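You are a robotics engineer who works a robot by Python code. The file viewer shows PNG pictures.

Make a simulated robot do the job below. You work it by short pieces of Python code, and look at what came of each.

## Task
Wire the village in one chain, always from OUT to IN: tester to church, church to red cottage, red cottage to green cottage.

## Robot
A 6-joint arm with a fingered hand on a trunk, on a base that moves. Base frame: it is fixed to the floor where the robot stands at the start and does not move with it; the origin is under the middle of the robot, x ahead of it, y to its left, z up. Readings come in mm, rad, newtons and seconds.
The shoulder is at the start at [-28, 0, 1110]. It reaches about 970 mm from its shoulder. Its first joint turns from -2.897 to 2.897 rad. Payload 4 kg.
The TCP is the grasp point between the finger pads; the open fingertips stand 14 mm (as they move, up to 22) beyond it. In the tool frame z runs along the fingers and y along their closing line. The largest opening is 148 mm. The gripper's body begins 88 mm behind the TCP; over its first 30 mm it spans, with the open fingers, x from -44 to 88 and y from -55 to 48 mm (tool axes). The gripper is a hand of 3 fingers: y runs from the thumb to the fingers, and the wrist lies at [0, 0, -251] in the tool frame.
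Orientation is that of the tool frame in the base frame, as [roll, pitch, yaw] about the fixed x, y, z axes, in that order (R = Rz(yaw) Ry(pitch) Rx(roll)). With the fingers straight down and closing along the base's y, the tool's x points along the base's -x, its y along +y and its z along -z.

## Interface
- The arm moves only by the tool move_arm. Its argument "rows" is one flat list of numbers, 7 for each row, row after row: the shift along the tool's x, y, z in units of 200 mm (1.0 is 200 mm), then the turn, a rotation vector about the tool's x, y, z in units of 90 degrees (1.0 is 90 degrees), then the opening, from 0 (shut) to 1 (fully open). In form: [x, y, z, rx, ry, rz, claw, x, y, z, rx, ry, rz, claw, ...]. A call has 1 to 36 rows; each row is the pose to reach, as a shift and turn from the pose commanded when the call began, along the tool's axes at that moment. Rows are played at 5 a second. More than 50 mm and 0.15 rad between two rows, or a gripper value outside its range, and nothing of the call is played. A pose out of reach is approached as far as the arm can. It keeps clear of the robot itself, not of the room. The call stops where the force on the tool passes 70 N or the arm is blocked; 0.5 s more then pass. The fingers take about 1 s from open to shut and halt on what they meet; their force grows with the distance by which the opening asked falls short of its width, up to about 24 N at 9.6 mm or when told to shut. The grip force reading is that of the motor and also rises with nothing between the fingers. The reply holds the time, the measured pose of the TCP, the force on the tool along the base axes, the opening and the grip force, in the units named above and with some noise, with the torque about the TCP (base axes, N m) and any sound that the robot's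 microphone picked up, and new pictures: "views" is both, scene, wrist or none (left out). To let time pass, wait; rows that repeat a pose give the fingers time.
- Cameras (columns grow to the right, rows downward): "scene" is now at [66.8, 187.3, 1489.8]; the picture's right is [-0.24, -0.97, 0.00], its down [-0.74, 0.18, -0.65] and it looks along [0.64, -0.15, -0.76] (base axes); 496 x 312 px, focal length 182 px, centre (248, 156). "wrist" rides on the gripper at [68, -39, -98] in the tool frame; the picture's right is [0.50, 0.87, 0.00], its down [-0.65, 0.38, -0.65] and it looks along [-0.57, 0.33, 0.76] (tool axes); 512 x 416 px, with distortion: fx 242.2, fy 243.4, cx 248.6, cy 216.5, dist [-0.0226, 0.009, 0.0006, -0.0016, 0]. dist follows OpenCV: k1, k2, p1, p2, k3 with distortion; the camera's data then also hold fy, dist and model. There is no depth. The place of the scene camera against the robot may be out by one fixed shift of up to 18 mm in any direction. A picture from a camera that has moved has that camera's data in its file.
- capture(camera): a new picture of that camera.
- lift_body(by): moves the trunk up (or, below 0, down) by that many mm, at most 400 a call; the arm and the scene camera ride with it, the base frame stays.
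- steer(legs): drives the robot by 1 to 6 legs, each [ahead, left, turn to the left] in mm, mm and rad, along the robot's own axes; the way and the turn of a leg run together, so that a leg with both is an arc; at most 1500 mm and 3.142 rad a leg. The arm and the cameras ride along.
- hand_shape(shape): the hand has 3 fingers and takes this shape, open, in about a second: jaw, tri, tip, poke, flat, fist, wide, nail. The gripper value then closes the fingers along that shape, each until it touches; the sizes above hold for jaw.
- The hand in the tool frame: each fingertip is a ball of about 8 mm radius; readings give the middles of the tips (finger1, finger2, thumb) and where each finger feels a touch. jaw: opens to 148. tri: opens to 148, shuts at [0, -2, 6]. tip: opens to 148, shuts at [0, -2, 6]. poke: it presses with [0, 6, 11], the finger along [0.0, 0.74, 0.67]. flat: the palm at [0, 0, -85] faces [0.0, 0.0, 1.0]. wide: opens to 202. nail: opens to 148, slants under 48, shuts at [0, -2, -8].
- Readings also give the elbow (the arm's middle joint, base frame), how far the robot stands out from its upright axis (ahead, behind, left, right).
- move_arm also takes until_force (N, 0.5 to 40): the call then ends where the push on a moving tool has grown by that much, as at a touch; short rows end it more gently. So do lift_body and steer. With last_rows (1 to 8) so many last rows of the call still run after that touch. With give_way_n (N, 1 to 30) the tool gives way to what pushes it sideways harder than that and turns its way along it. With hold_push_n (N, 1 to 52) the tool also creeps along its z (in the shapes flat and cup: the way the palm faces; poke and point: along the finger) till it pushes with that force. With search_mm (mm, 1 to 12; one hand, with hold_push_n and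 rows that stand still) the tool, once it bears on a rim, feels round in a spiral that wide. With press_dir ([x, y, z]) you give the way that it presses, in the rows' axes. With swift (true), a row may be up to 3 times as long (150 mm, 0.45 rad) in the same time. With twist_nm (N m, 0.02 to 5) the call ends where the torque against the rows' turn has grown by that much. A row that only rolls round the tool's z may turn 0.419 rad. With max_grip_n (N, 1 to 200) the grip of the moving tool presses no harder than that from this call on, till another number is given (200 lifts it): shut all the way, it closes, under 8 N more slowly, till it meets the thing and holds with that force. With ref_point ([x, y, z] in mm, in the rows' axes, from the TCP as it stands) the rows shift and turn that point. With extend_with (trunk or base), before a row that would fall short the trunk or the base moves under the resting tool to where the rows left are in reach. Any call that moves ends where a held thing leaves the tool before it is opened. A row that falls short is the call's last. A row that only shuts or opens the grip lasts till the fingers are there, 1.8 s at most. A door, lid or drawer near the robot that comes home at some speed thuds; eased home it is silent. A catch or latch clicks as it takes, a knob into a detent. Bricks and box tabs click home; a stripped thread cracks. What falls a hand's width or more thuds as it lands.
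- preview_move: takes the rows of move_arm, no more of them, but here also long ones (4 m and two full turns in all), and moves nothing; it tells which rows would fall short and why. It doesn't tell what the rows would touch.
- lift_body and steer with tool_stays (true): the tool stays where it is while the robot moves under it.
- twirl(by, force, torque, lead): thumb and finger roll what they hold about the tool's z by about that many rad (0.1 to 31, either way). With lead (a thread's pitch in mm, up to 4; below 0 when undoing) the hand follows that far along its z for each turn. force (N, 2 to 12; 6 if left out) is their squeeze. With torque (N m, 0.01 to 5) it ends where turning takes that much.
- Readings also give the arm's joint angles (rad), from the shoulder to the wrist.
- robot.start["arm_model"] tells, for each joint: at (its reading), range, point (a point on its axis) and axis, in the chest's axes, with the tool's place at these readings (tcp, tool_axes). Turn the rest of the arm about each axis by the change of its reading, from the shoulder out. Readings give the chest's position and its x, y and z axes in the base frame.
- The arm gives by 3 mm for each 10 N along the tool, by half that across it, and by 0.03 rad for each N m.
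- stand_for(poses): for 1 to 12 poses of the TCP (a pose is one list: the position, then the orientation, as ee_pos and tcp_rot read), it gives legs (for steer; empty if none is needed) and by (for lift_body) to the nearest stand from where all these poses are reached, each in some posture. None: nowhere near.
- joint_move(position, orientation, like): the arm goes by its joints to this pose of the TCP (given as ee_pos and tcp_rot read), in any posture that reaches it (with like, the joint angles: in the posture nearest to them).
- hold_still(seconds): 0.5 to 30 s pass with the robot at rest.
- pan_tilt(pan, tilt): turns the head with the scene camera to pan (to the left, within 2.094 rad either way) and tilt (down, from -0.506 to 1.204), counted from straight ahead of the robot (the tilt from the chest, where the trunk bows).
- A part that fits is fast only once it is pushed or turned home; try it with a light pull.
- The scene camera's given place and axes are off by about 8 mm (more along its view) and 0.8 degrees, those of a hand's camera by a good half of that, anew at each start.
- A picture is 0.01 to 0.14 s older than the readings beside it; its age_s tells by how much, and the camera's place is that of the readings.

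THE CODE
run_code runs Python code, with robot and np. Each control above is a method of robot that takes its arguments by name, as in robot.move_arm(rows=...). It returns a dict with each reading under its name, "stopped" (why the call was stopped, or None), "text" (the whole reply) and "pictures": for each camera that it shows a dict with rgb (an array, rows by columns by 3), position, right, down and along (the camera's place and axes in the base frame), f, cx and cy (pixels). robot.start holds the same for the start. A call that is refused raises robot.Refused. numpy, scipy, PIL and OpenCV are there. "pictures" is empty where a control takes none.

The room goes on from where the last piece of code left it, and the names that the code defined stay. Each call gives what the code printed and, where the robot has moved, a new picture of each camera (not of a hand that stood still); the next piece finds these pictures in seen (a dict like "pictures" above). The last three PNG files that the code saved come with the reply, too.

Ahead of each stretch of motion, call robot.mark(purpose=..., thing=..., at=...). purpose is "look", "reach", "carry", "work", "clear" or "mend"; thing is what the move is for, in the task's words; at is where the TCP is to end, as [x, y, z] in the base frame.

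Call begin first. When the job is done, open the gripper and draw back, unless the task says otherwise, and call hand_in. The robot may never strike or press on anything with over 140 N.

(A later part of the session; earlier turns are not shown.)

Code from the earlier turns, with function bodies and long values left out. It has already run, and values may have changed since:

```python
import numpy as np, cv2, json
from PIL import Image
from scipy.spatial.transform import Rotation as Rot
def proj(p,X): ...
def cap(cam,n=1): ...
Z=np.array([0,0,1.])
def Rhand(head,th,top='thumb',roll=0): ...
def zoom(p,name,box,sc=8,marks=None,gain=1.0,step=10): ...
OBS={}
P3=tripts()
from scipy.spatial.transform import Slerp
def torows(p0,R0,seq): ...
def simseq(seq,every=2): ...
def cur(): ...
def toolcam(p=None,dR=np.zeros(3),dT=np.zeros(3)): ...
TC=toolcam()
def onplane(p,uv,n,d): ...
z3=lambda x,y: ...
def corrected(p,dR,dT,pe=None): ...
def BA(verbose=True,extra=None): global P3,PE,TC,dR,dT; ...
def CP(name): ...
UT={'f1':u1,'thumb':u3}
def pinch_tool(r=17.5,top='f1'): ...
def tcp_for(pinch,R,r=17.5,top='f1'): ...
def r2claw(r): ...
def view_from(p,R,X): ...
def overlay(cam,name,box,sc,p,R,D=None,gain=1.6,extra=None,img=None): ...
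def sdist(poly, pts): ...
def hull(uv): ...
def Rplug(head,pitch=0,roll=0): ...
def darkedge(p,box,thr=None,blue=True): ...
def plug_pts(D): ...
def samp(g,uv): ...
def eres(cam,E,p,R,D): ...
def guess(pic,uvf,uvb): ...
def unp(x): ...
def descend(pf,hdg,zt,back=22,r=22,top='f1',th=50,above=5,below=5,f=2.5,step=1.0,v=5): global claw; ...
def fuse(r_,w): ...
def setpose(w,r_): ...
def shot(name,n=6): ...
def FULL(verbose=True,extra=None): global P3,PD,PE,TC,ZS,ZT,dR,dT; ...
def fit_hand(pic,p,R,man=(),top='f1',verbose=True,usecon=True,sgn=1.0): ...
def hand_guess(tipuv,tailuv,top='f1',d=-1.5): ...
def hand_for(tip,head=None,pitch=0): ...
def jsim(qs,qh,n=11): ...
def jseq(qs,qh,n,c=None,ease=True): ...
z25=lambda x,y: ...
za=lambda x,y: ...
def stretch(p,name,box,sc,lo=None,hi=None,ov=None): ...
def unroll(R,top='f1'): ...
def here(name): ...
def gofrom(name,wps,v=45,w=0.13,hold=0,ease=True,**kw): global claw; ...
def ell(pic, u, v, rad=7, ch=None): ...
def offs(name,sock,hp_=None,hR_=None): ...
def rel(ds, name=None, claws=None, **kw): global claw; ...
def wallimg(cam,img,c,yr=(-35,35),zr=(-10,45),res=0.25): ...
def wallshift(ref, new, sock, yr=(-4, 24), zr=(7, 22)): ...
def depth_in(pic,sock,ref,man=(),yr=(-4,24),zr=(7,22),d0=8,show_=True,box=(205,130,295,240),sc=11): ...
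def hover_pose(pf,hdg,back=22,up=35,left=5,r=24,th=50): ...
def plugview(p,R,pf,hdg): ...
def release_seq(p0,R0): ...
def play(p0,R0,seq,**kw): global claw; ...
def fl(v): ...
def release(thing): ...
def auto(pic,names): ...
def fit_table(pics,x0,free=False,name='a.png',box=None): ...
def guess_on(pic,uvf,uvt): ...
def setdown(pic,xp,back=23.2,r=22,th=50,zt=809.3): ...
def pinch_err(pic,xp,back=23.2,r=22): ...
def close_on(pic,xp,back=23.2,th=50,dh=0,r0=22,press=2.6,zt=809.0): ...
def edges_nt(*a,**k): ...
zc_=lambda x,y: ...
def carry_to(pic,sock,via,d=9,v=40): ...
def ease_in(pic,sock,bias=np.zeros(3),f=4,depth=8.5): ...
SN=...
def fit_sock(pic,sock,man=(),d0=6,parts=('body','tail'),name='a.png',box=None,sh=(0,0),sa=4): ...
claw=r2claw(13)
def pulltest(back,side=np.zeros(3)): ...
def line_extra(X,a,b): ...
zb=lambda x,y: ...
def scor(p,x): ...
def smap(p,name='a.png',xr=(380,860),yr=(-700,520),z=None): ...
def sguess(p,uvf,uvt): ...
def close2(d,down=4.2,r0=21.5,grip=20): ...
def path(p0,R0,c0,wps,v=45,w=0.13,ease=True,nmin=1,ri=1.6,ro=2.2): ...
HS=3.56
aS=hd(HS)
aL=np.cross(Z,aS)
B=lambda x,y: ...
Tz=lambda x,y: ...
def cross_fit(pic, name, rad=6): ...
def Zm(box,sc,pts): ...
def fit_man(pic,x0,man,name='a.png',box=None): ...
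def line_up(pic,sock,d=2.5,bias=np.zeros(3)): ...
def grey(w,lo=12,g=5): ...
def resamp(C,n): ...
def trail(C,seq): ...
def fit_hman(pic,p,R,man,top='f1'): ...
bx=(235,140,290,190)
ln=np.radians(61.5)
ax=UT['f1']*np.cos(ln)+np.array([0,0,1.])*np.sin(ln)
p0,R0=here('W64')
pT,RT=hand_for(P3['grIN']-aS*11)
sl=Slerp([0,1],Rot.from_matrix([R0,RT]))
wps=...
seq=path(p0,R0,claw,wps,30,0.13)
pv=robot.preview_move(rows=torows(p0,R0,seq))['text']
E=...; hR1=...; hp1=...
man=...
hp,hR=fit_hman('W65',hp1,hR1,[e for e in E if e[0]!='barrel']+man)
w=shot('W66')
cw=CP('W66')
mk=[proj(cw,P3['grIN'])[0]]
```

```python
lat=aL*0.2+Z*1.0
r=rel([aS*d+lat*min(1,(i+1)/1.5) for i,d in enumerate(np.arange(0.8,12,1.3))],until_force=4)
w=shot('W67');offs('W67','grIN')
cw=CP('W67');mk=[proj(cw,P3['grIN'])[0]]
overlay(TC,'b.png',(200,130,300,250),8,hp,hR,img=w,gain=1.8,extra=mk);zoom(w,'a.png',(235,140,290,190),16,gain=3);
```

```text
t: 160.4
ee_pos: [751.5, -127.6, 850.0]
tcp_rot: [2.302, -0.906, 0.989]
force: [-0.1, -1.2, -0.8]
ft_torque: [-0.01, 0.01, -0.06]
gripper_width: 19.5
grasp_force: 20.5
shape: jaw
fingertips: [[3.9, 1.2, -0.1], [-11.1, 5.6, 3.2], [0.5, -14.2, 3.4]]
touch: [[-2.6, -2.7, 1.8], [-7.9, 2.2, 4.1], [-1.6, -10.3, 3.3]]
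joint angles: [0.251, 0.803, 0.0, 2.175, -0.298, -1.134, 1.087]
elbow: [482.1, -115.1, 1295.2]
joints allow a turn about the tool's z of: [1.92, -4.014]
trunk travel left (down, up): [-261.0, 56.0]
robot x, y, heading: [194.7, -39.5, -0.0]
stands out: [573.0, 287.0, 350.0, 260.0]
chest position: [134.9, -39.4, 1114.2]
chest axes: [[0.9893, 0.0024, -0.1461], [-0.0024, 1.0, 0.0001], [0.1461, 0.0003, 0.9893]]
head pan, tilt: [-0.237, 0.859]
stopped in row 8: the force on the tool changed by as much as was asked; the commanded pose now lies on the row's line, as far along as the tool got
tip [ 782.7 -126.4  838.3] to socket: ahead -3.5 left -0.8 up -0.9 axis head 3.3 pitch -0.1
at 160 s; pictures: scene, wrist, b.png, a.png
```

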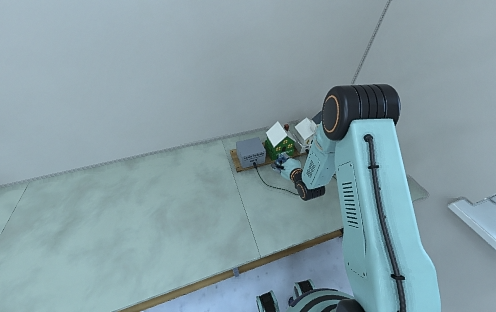

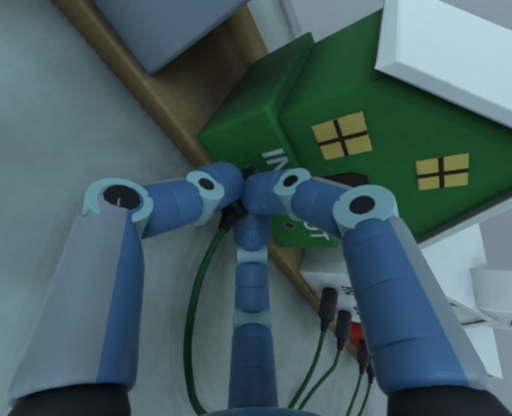

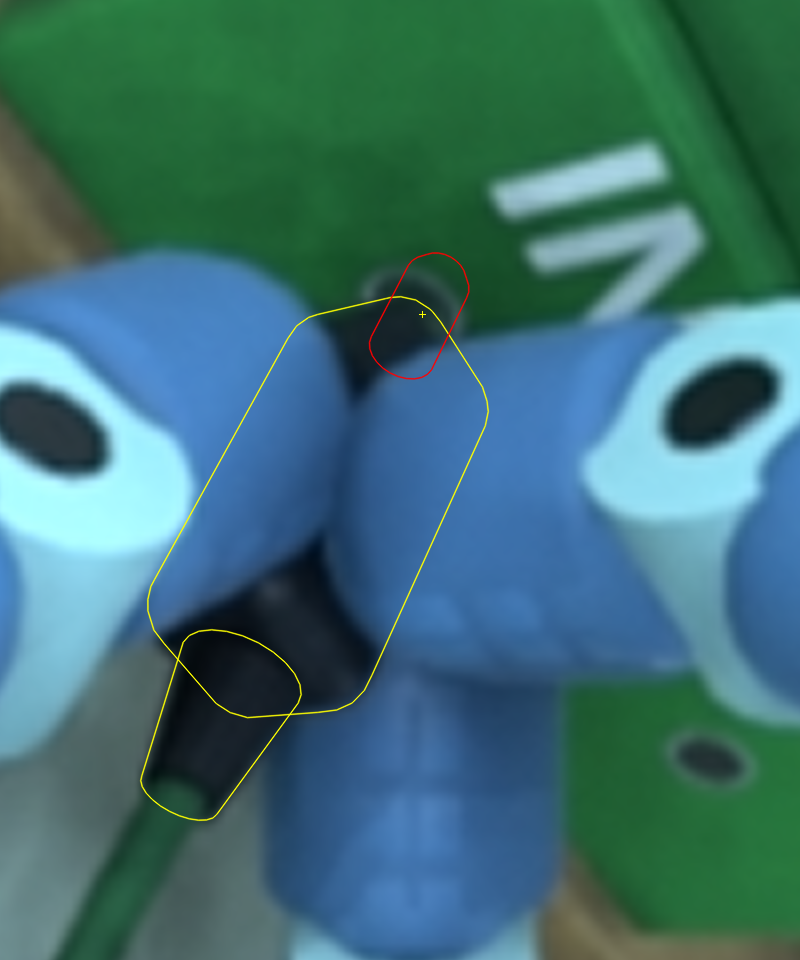

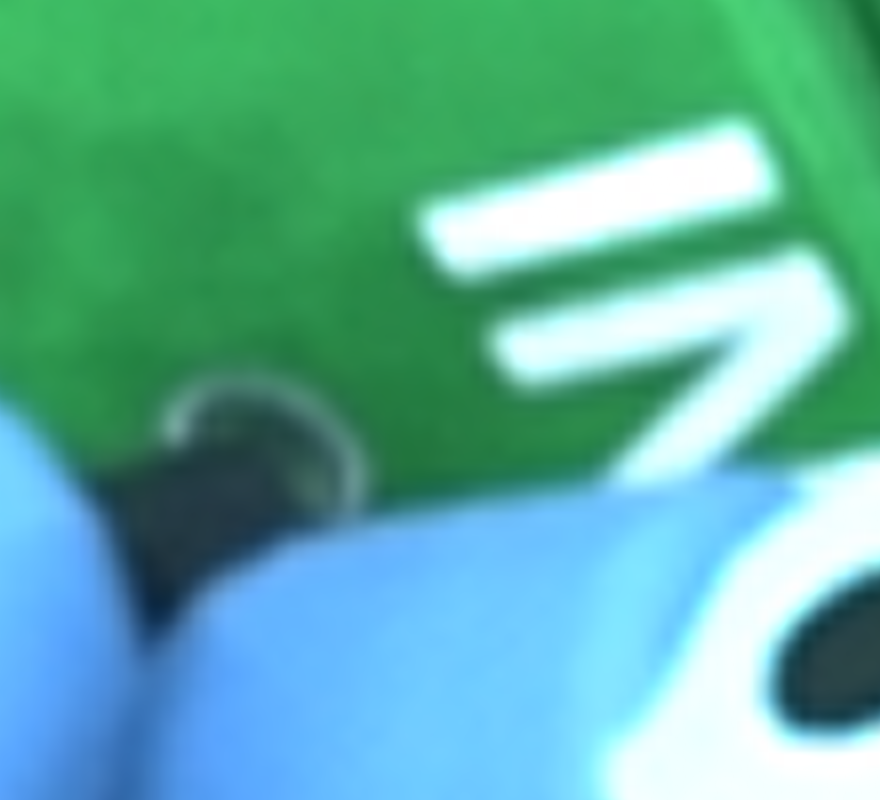

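```python
r=rel([aS*d+(-Z*2.3-aL*0.6)*min(1,d/4) for d in [2,4,6,8,10,12,13.5,15,16,16]],until_force=20)
w=shot('W68');zoom(w,'a.png',(170,130,330,270),6,gain=1.6)
```

```text
t: 162.9
ee_pos: [758.6, -128.4, 848.2]
tcp_rot: [2.313, -0.903, 0.979]
force: [-16.9, -1.2, 1.7]
ft_torque: [-0.03, 0.12, 0.02]
gripper_width: 19.9
grasp_force: 20.0
shape: jaw
fingertips: [[3.9, 1.2, -0.1], [-11.1, 5.6, 3.2], [0.5, -14.2, 3.4]]
touch: [[-1.9, -1.6, 3.2], [-8.9, 1.2, 2.5], [-2.5, -9.6, 3.5]]
joint angles: [0.246, 0.808, 0.0, 2.142, -0.298, -1.1, 1.098]
elbow: [484.1, -114.2, 1297.3]
joints allow a turn about the tool's z of: [1.92, -4.014]
trunk travel left (down, up): [-261.0, 56.0]
robot x, y, heading: [194.6, -39.5, -0.0]
stands out: [580.0, 288.0, 350.0, 260.0]
chest position: [132.9, -40.7, 1113.6]
chest axes: [[0.9895, 0.0023, -0.1444], [-0.0023, 1.0, 0.0001], [0.1444, 0.0002, 0.9895]]
head pan, tilt: [-0.237, 0.859]
heard: snap
at 163 s; pictures: scene, wrist, a.png
```

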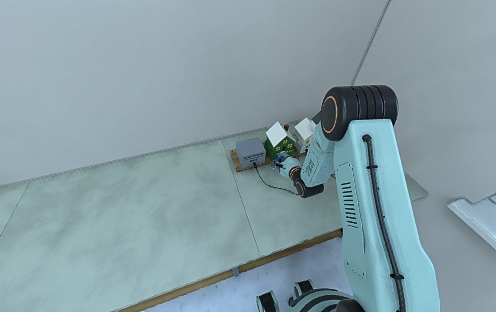

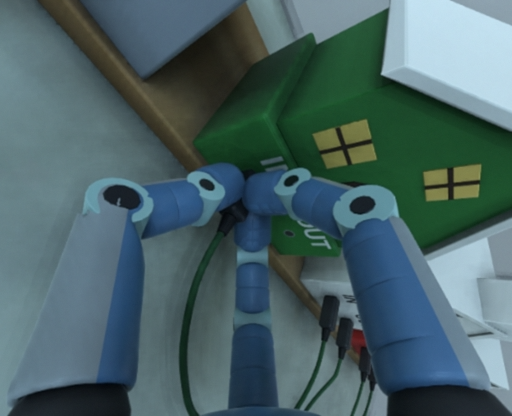

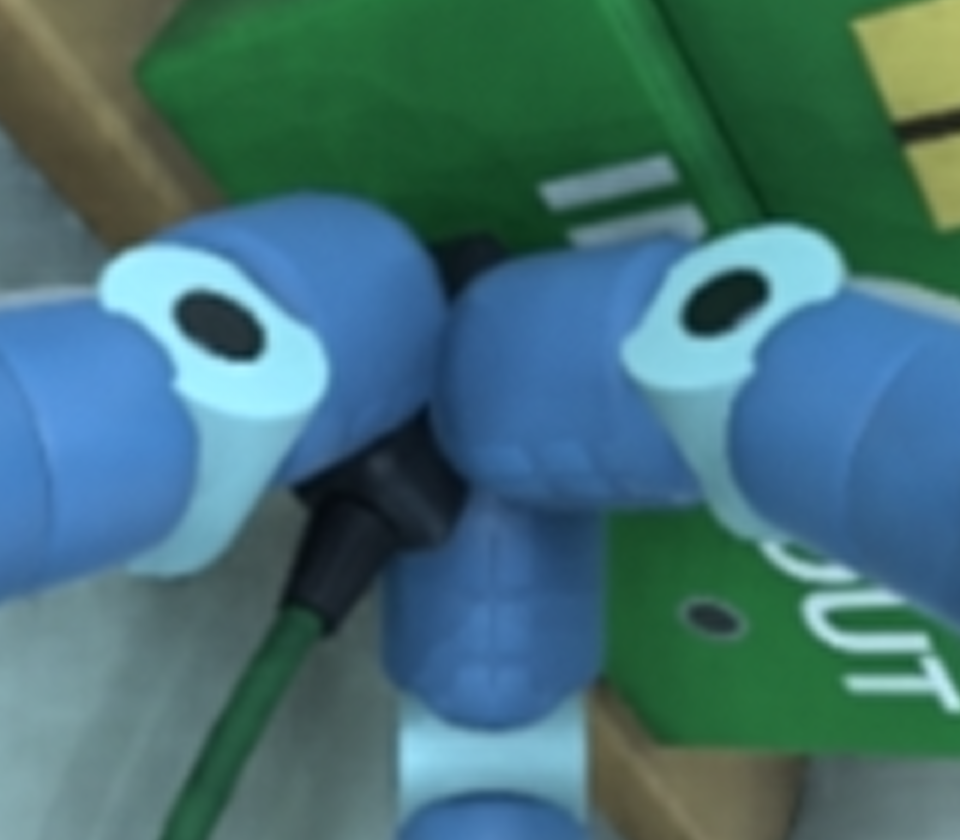

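```python
p0,_=cur()
robot.mark(purpose='work',thing='light pull on the plug in the green cottage IN',at=fl(p0-aS*2.5))
r=pulltest(11.8)
w=shot('W69');zoom(w,'a.png',(170,130,330,270),6,gain=1.6)
```

```text
t: 164.7
ee_pos: [757.8, -128.8, 847.9]
tcp_rot: [2.301, -0.906, 0.993]
force: [2.4, -0.1, 1.1]
mean force: [2.54, -0.59, 0.39]
ft_torque: [0.03, 0.02, 0.04]
gripper_width: 18.9
grasp_force: 20.1
shape: jaw
fingertips: [[3.2, 1.7, 0.0], [-11.1, 5.6, 3.2], [1.3, -12.9, 2.7]]
touch: [[-2.7, -0.9, 3.7], [-8.5, 1.8, 2.8], [-2.4, -9.4, 2.6]]
joint angles: [0.248, 0.812, 0.0, 2.155, -0.298, -1.124, 1.091]
elbow: [482.2, -112.5, 1294.7]
joints allow a turn about the tool's z of: [1.92, -4.014]
trunk travel left (down, up): [-261.0, 56.0]
robot x, y, heading: [194.7, -39.5, -0.0]
stands out: [579.0, 287.0, 350.0, 260.0]
chest position: [133.5, -39.2, 1114.2]
chest axes: [[0.9893, 0.0024, -0.1462], [-0.0024, 1.0, 0.0], [0.1462, 0.0003, 0.9893]]
head pan, tilt: [-0.237, 0.859]
at 165 s; pictures: scene, wrist, a.png
```

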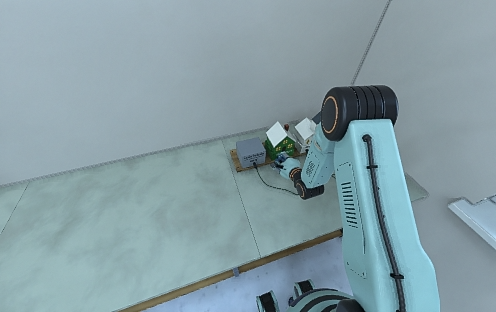

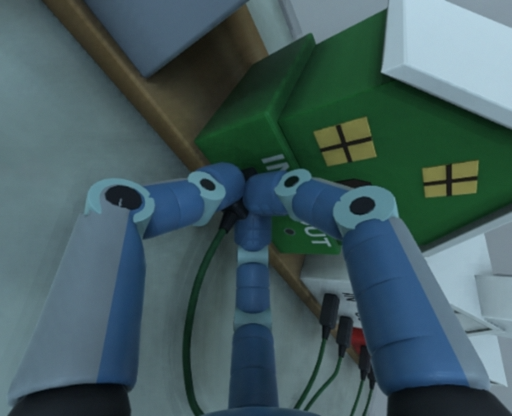

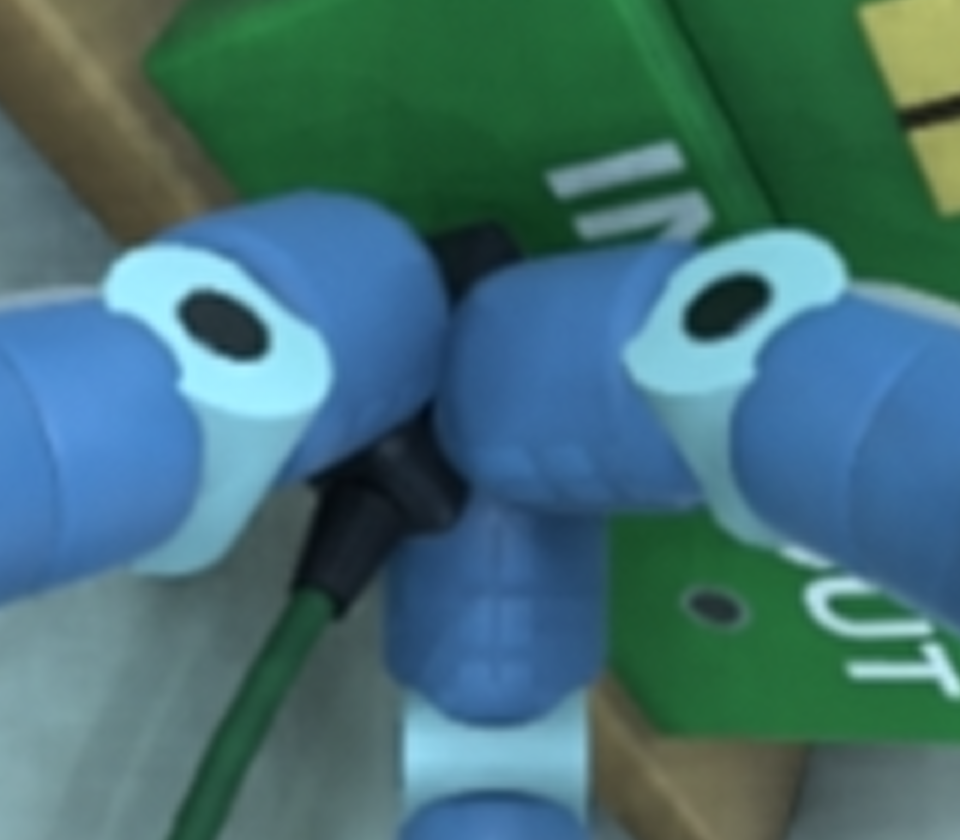

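```python
p0,R0=cur()
names=['tester','grIN','chIN','chOUT','redIN','redOUT'];PP=np.array([P3[n]-aS*10 for n in names])
for pe,h,l in [((650,-220,960),3.5,55),((640,-240,950),10,58),((630,-260,950),15,58),((620,-280,950),20,60),((640,-200,960),10,55)]:
    R_=Rhand(h,l,'f1');print(pe,h,l,view_from(np.array(pe,float),R_,PP).round().tolist())
```

```text
(650, -220, 960) 3.5 55 [[19.0, -228.0], [174.0, 28.0], [258.0, 164.0], [277.0, 195.0], [304.0, 239.0], [315.0, 258.0]]
(640, -240, 950) 10 58 [[60.0, -237.0], [184.0, 15.0], [258.0, 162.0], [275.0, 197.0], [300.0, 248.0], [311.0, 269.0]]
(630, -260, 950) 15 58 [[99.0, -235.0], [196.0, 2.0], [259.0, 154.0], [274.0, 191.0], [297.0, 247.0], [307.0, 272.0]]
(620, -280, 950) 20 60 [[130.0, -207.0], [203.0, -1.0], [257.0, 149.0], [270.0, 188.0], [292.0, 248.0], [301.0, 275.0]]
(640, -200, 960) 10 55 [[118.0, -122.0], [208.0, 61.0], [270.0, 186.0], [285.0, 216.0], [307.0, 262.0], [316.0, 281.0]]
at 165 s; pictures: none, as the robot has not moved
```

```python
for pe,h,l in [((650,-130,960),3.5,55),((650,-135,960),10,55),((640,-135,970),8,50),((655,-135,970),15,52),((640,-140,960),15,55)]:
    R_=Rhand(h,l,'f1');print(pe,h,l,view_from(np.array(pe,float),R_,PP).round().tolist())
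pe=np.array([645,-137,965.]);R_=Rhand(12,52,'f1')
rs=release_seq(p0,R0)
tail=path(rs[-1][0],R0,rs[-1][2],[(np.array([705,-133,915.]),Slerp([0,1],Rot.from_matrix([R0,R_]))(.4).as_matrix(),0.45),(pe,R_,1.0)],v=32,ri=0.8)
seq=rs+tail;simseq(seq);print([np.round(q[0]).tolist()+[round(q[2],2)] for q in seq]);print(robot.preview_move(rows=torows(p0,R0,seq))['text'])
```

```text
(650, -130, 960) 3.5 55 [[142.0, -15.0], [227.0, 121.0], [286.0, 215.0], [300.0, 238.0], [321.0, 272.0], [330.0, 286.0]]
(650, -135, 960) 10 55 [[161.0, -7.0], [231.0, 128.0], [283.0, 228.0], [295.0, 253.0], [315.0, 291.0], [323.0, 307.0]]
(640, -135, 970) 8 50 [[173.0, -20.0], [241.0, 114.0], [290.0, 213.0], [303.0, 238.0], [321.0, 275.0], [329.0, 291.0]]
(655, -135, 970) 15 52 [[176.0, 4.0], [233.0, 135.0], [278.0, 238.0], [289.0, 264.0], [306.0, 304.0], [314.0, 322.0]]
(640, -140, 960) 15 55 [[183.0, -2.0], [239.0, 129.0], [283.0, 233.0], [294.0, 260.0], [311.0, 301.0], [319.0, 319.0]]
0 [ 758. -129.  848.] [ 0.25  0.81  0.    2.15 -0.3  -1.12  1.09] 0.0 wrist [ 529. -137.  951.]
2 [ 753. -129.  850.] [ 0.25  0.81  0.    2.16 -0.31 -1.13  1.09] 0.0 wrist [ 525. -137.  953.]
4 [ 739. -130.  871.] [ 0.27  0.74  0.    2.23 -0.32 -1.13  1.09] 0.0 wrist [ 510. -138.  974.]
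6 [ 710. -133.  909.] [ 0.33  0.57  0.    2.33 -0.47 -0.98  1.14] 0.0 wrist [ 492. -153. 1031.]
8 [ 667. -136.  949.] [ 0.41  0.36  0.    2.41 -0.73 -0.8   1.29] 0.0 wrist [ 465. -171. 1094.]
10 [ 645. -137.  965.] [ 0.46  0.27  0.    2.44 -0.89 -0.74  1.39] 0.0 wrist [ 452. -178. 1120.]
[[758.0, -129.0, 848.0, 0.11], [756.0, -129.0, 848.0, 0.15], [753.0, -129.0, 850.0, 0.18], [748.0, -129.0, 857.0, 0.2], [739.0, -130.0, 871.0, 0.22], [728.0, -131.0, 886.0, 0.29], [710.0, -133.0, 909.0, 0.42], [690.0, -134.0, 930.0, 0.6], [667.0, -136.0, 949.0, 0.81], [651.0, -137.0, 961.0, 0.95], [645.0, -137.0, 965.0, 1.0]]
every row is in reach
fingertips at the last pose, as now bent (base frame): [[644.0, -136.0, 967.0], [643.0, -148.0, 958.0], [638.0, -126.0, 958.0]]
at 165 s; pictures: scene, wrist
```

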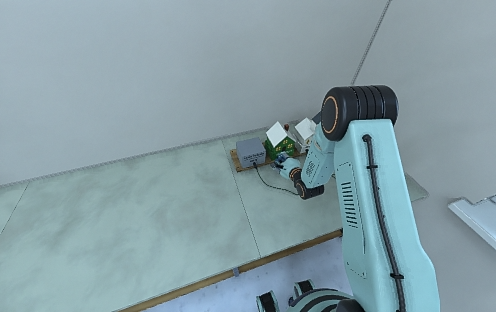

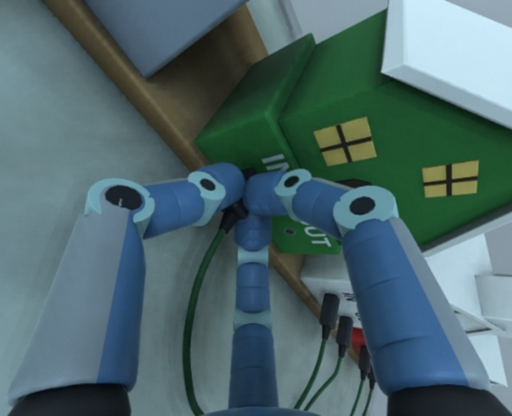

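```python
pe=np.array([650,-118,955.]);R_=Rhand(10,58,'f1');print(view_from(pe,R_,PP).round().tolist())
tail=path(rs[-1][0],R0,rs[-1][2],[(np.array([705,-127,912.]),Slerp([0,1],Rot.from_matrix([R0,R_]))(.4).as_matrix(),0.42),(pe,R_,1.0)],v=30,ri=0.8)
seq=rs+tail
pv=robot.preview_move(rows=torows(p0,R0,seq))['text'];print(pv)
if pv.startswith('every row is in reach'):
    robot.mark(purpose='clear',thing='plug in the green cottage IN',at=fl(pe))
    play(p0,R0,seq)
    w=shot('W70',8);s=cap('scene',8)
    zoom(w,'a.png',(100,0,420,400),2.6,gain=1.4);zoom(s,'b.png',(220,100,400,220),6,gain=1.2)
```

```text
[[167.0, 21.0], [234.0, 146.0], [285.0, 241.0], [297.0, 264.0], [316.0, 300.0], [325.0, 316.0]]
every row is in reach
fingertips at the last pose, as now bent (base frame): [[649.0, -117.0, 957.0], [648.0, -128.0, 948.0], [644.0, -107.0, 948.0]]
t: 167.3
ee_pos: [647.7, -116.8, 954.3]
tcp_rot: [2.456, -0.825, 1.007]
force: [0.2, -0.4, 0.0]
ft_torque: [0.0, 0.02, 0.0]
gripper_width: 140.3
grasp_force: 0.2
shape: jaw
fingertips: [[70.0, 41.1, 6.3], [-70.7, 41.1, 5.8], [0.0, -80.0, 5.0]]
joint angles: [0.394, 0.351, 0.0, 2.512, -0.641, -0.93, 1.196]
elbow: [365.6, -103.8, 1421.0]
joints allow a turn about the tool's z of: [1.745, -4.189]
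trunk travel left (down, up): [-261.0, 56.0]
robot x, y, heading: [194.7, -39.5, -0.0]
stands out: [514.0, 287.0, 350.0, 260.0]
chest position: [133.3, -39.2, 1114.1]
chest axes: [[0.9893, 0.0023, -0.1461], [-0.0024, 1.0, 0.0], [0.1461, 0.0003, 0.9893]]
head pan, tilt: [-0.237, 0.859]
at 167 s; pictures: scene, wrist, a.png, b.png
```

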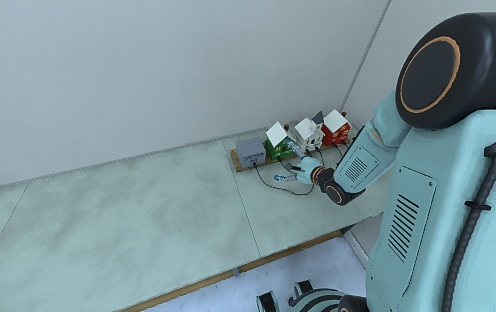

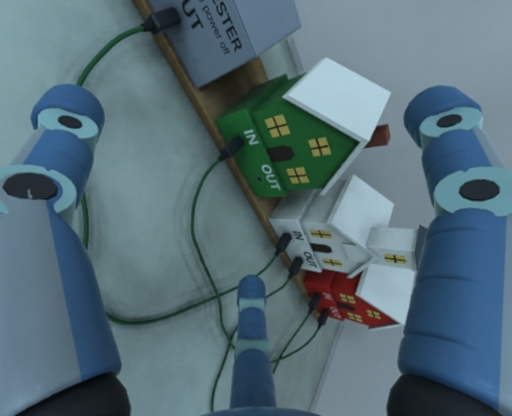

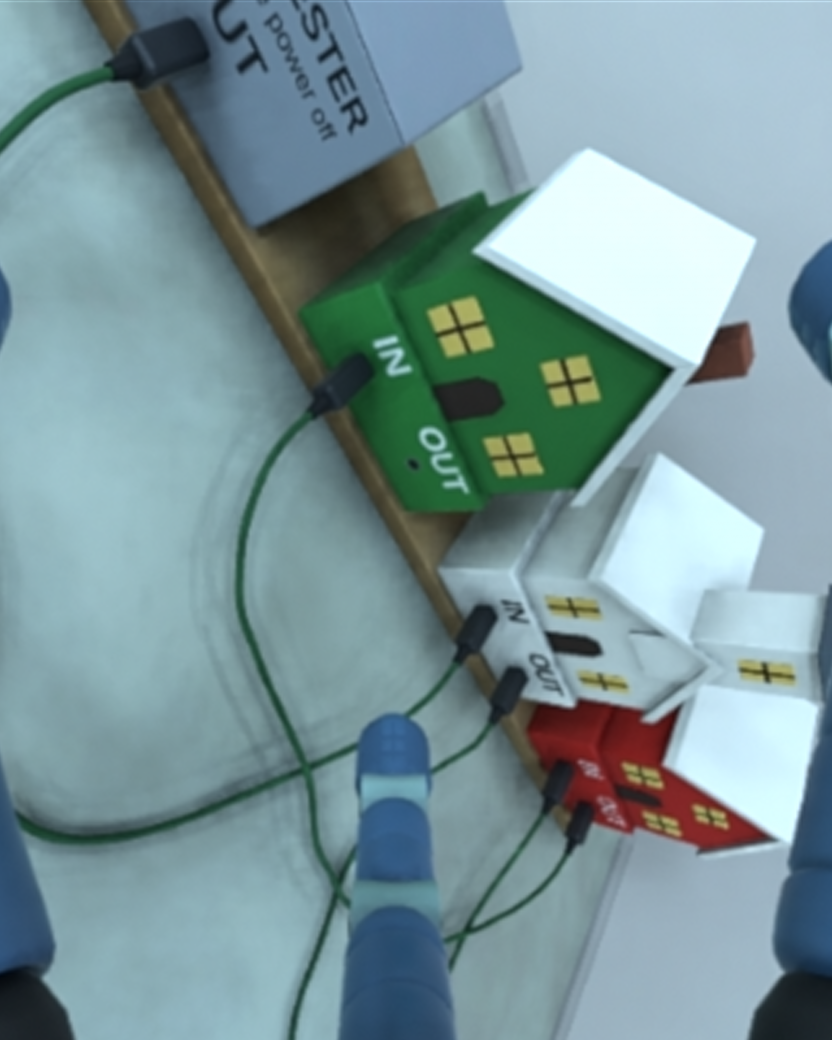

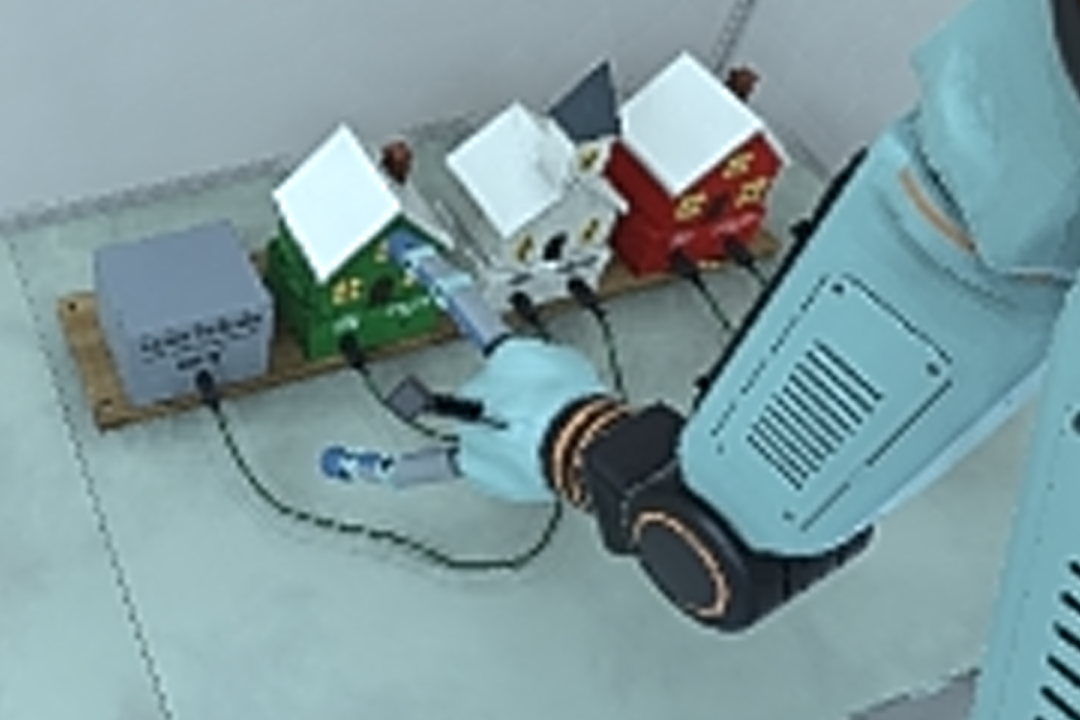

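```python
tiles=[]
for n in names:
    print(n,end=' ');y,(pp,RR)=fit_sock('W70',n,d0=8.5,name=None,sa=3)
    cc=proj(CP('W70'),P3[n]-aS*14)[0].astype(int);h=26 if n=='tester' else 18
    box=(cc[0]-h,max(0,cc[1]-h),cc[0]+h,max(0,cc[1]-h)+2*h)
    im=overlay(CP('W70'),None,box,360/(2*h),P3[n],Rplug(HS),gain=2,img=w);im0=zoom(w,None,box,360/(2*h),gain=2)
    tiles.append(np.hstack([cv2.resize(im0,(300,300)),cv2.resize(im,(300,300))]))
Image.fromarray(np.vstack([np.hstack(tiles[i:i+2]) for i in (0,2,4)])).save('a.png')
```

```text
tester depth 11.22 yaw,pitch,roll [ 0.4  0.8 11.4] off [ 2.42 -3.44] sd [1.91 0.58 1.78 2.33 0.37 1.73] 82 90.0
grIN depth 8.61 yaw,pitch,roll [-0.4  1.  -8.5] off [ 0.56 -0.27] sd [0.69 0.79 1.77 4.28 0.3  0.44] 26 12.1
chIN depth 8.22 yaw,pitch,roll [-1.  -0.3 -8.8] off [ 0.38 -1.03] sd [0.59 1.6  1.35 6.04 0.47 0.46] 50 7.0
chOUT depth 8.11 yaw,pitch,roll [-0.9  0.9  9.6] off [ 0.36 -0.91] sd [0.58 2.02 1.47 3.73 0.47 0.41] 45 5.5
redIN depth 11.33 yaw,pitch,roll [ -0.5   2.6 -39. ] off [ 0.29 -0.77] sd [0.73 2.46 1.51 7.4  0.45 0.38] 27 15.4
redOUT depth 9.11 yaw,pitch,roll [-0.9  2.1  6. ] off [ 0.22 -0.76] sd [0.72 2.73 1.45 3.89 0.43 0.33] 36 6.0
at 167 s; pictures: a.png
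```

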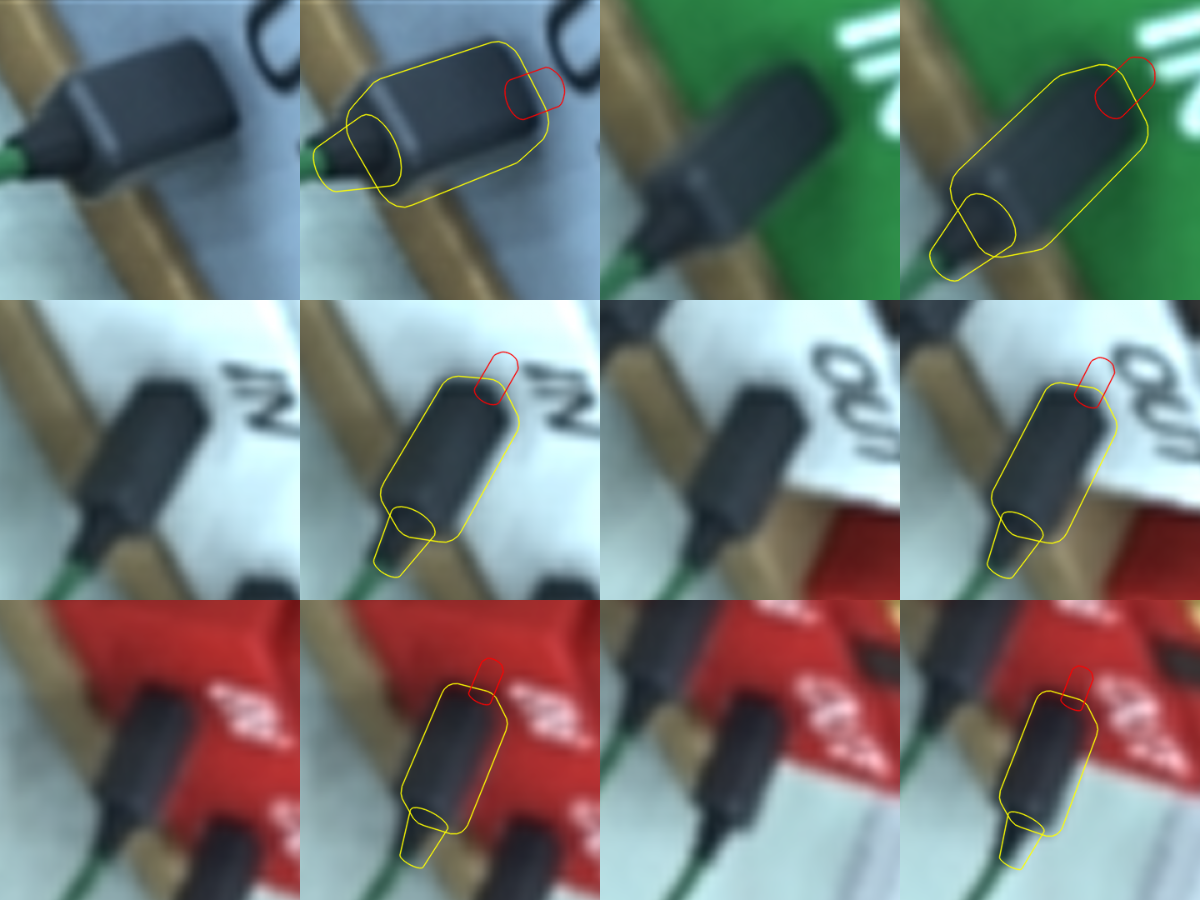

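Request:
hand_in()

```text
Handed in.
```

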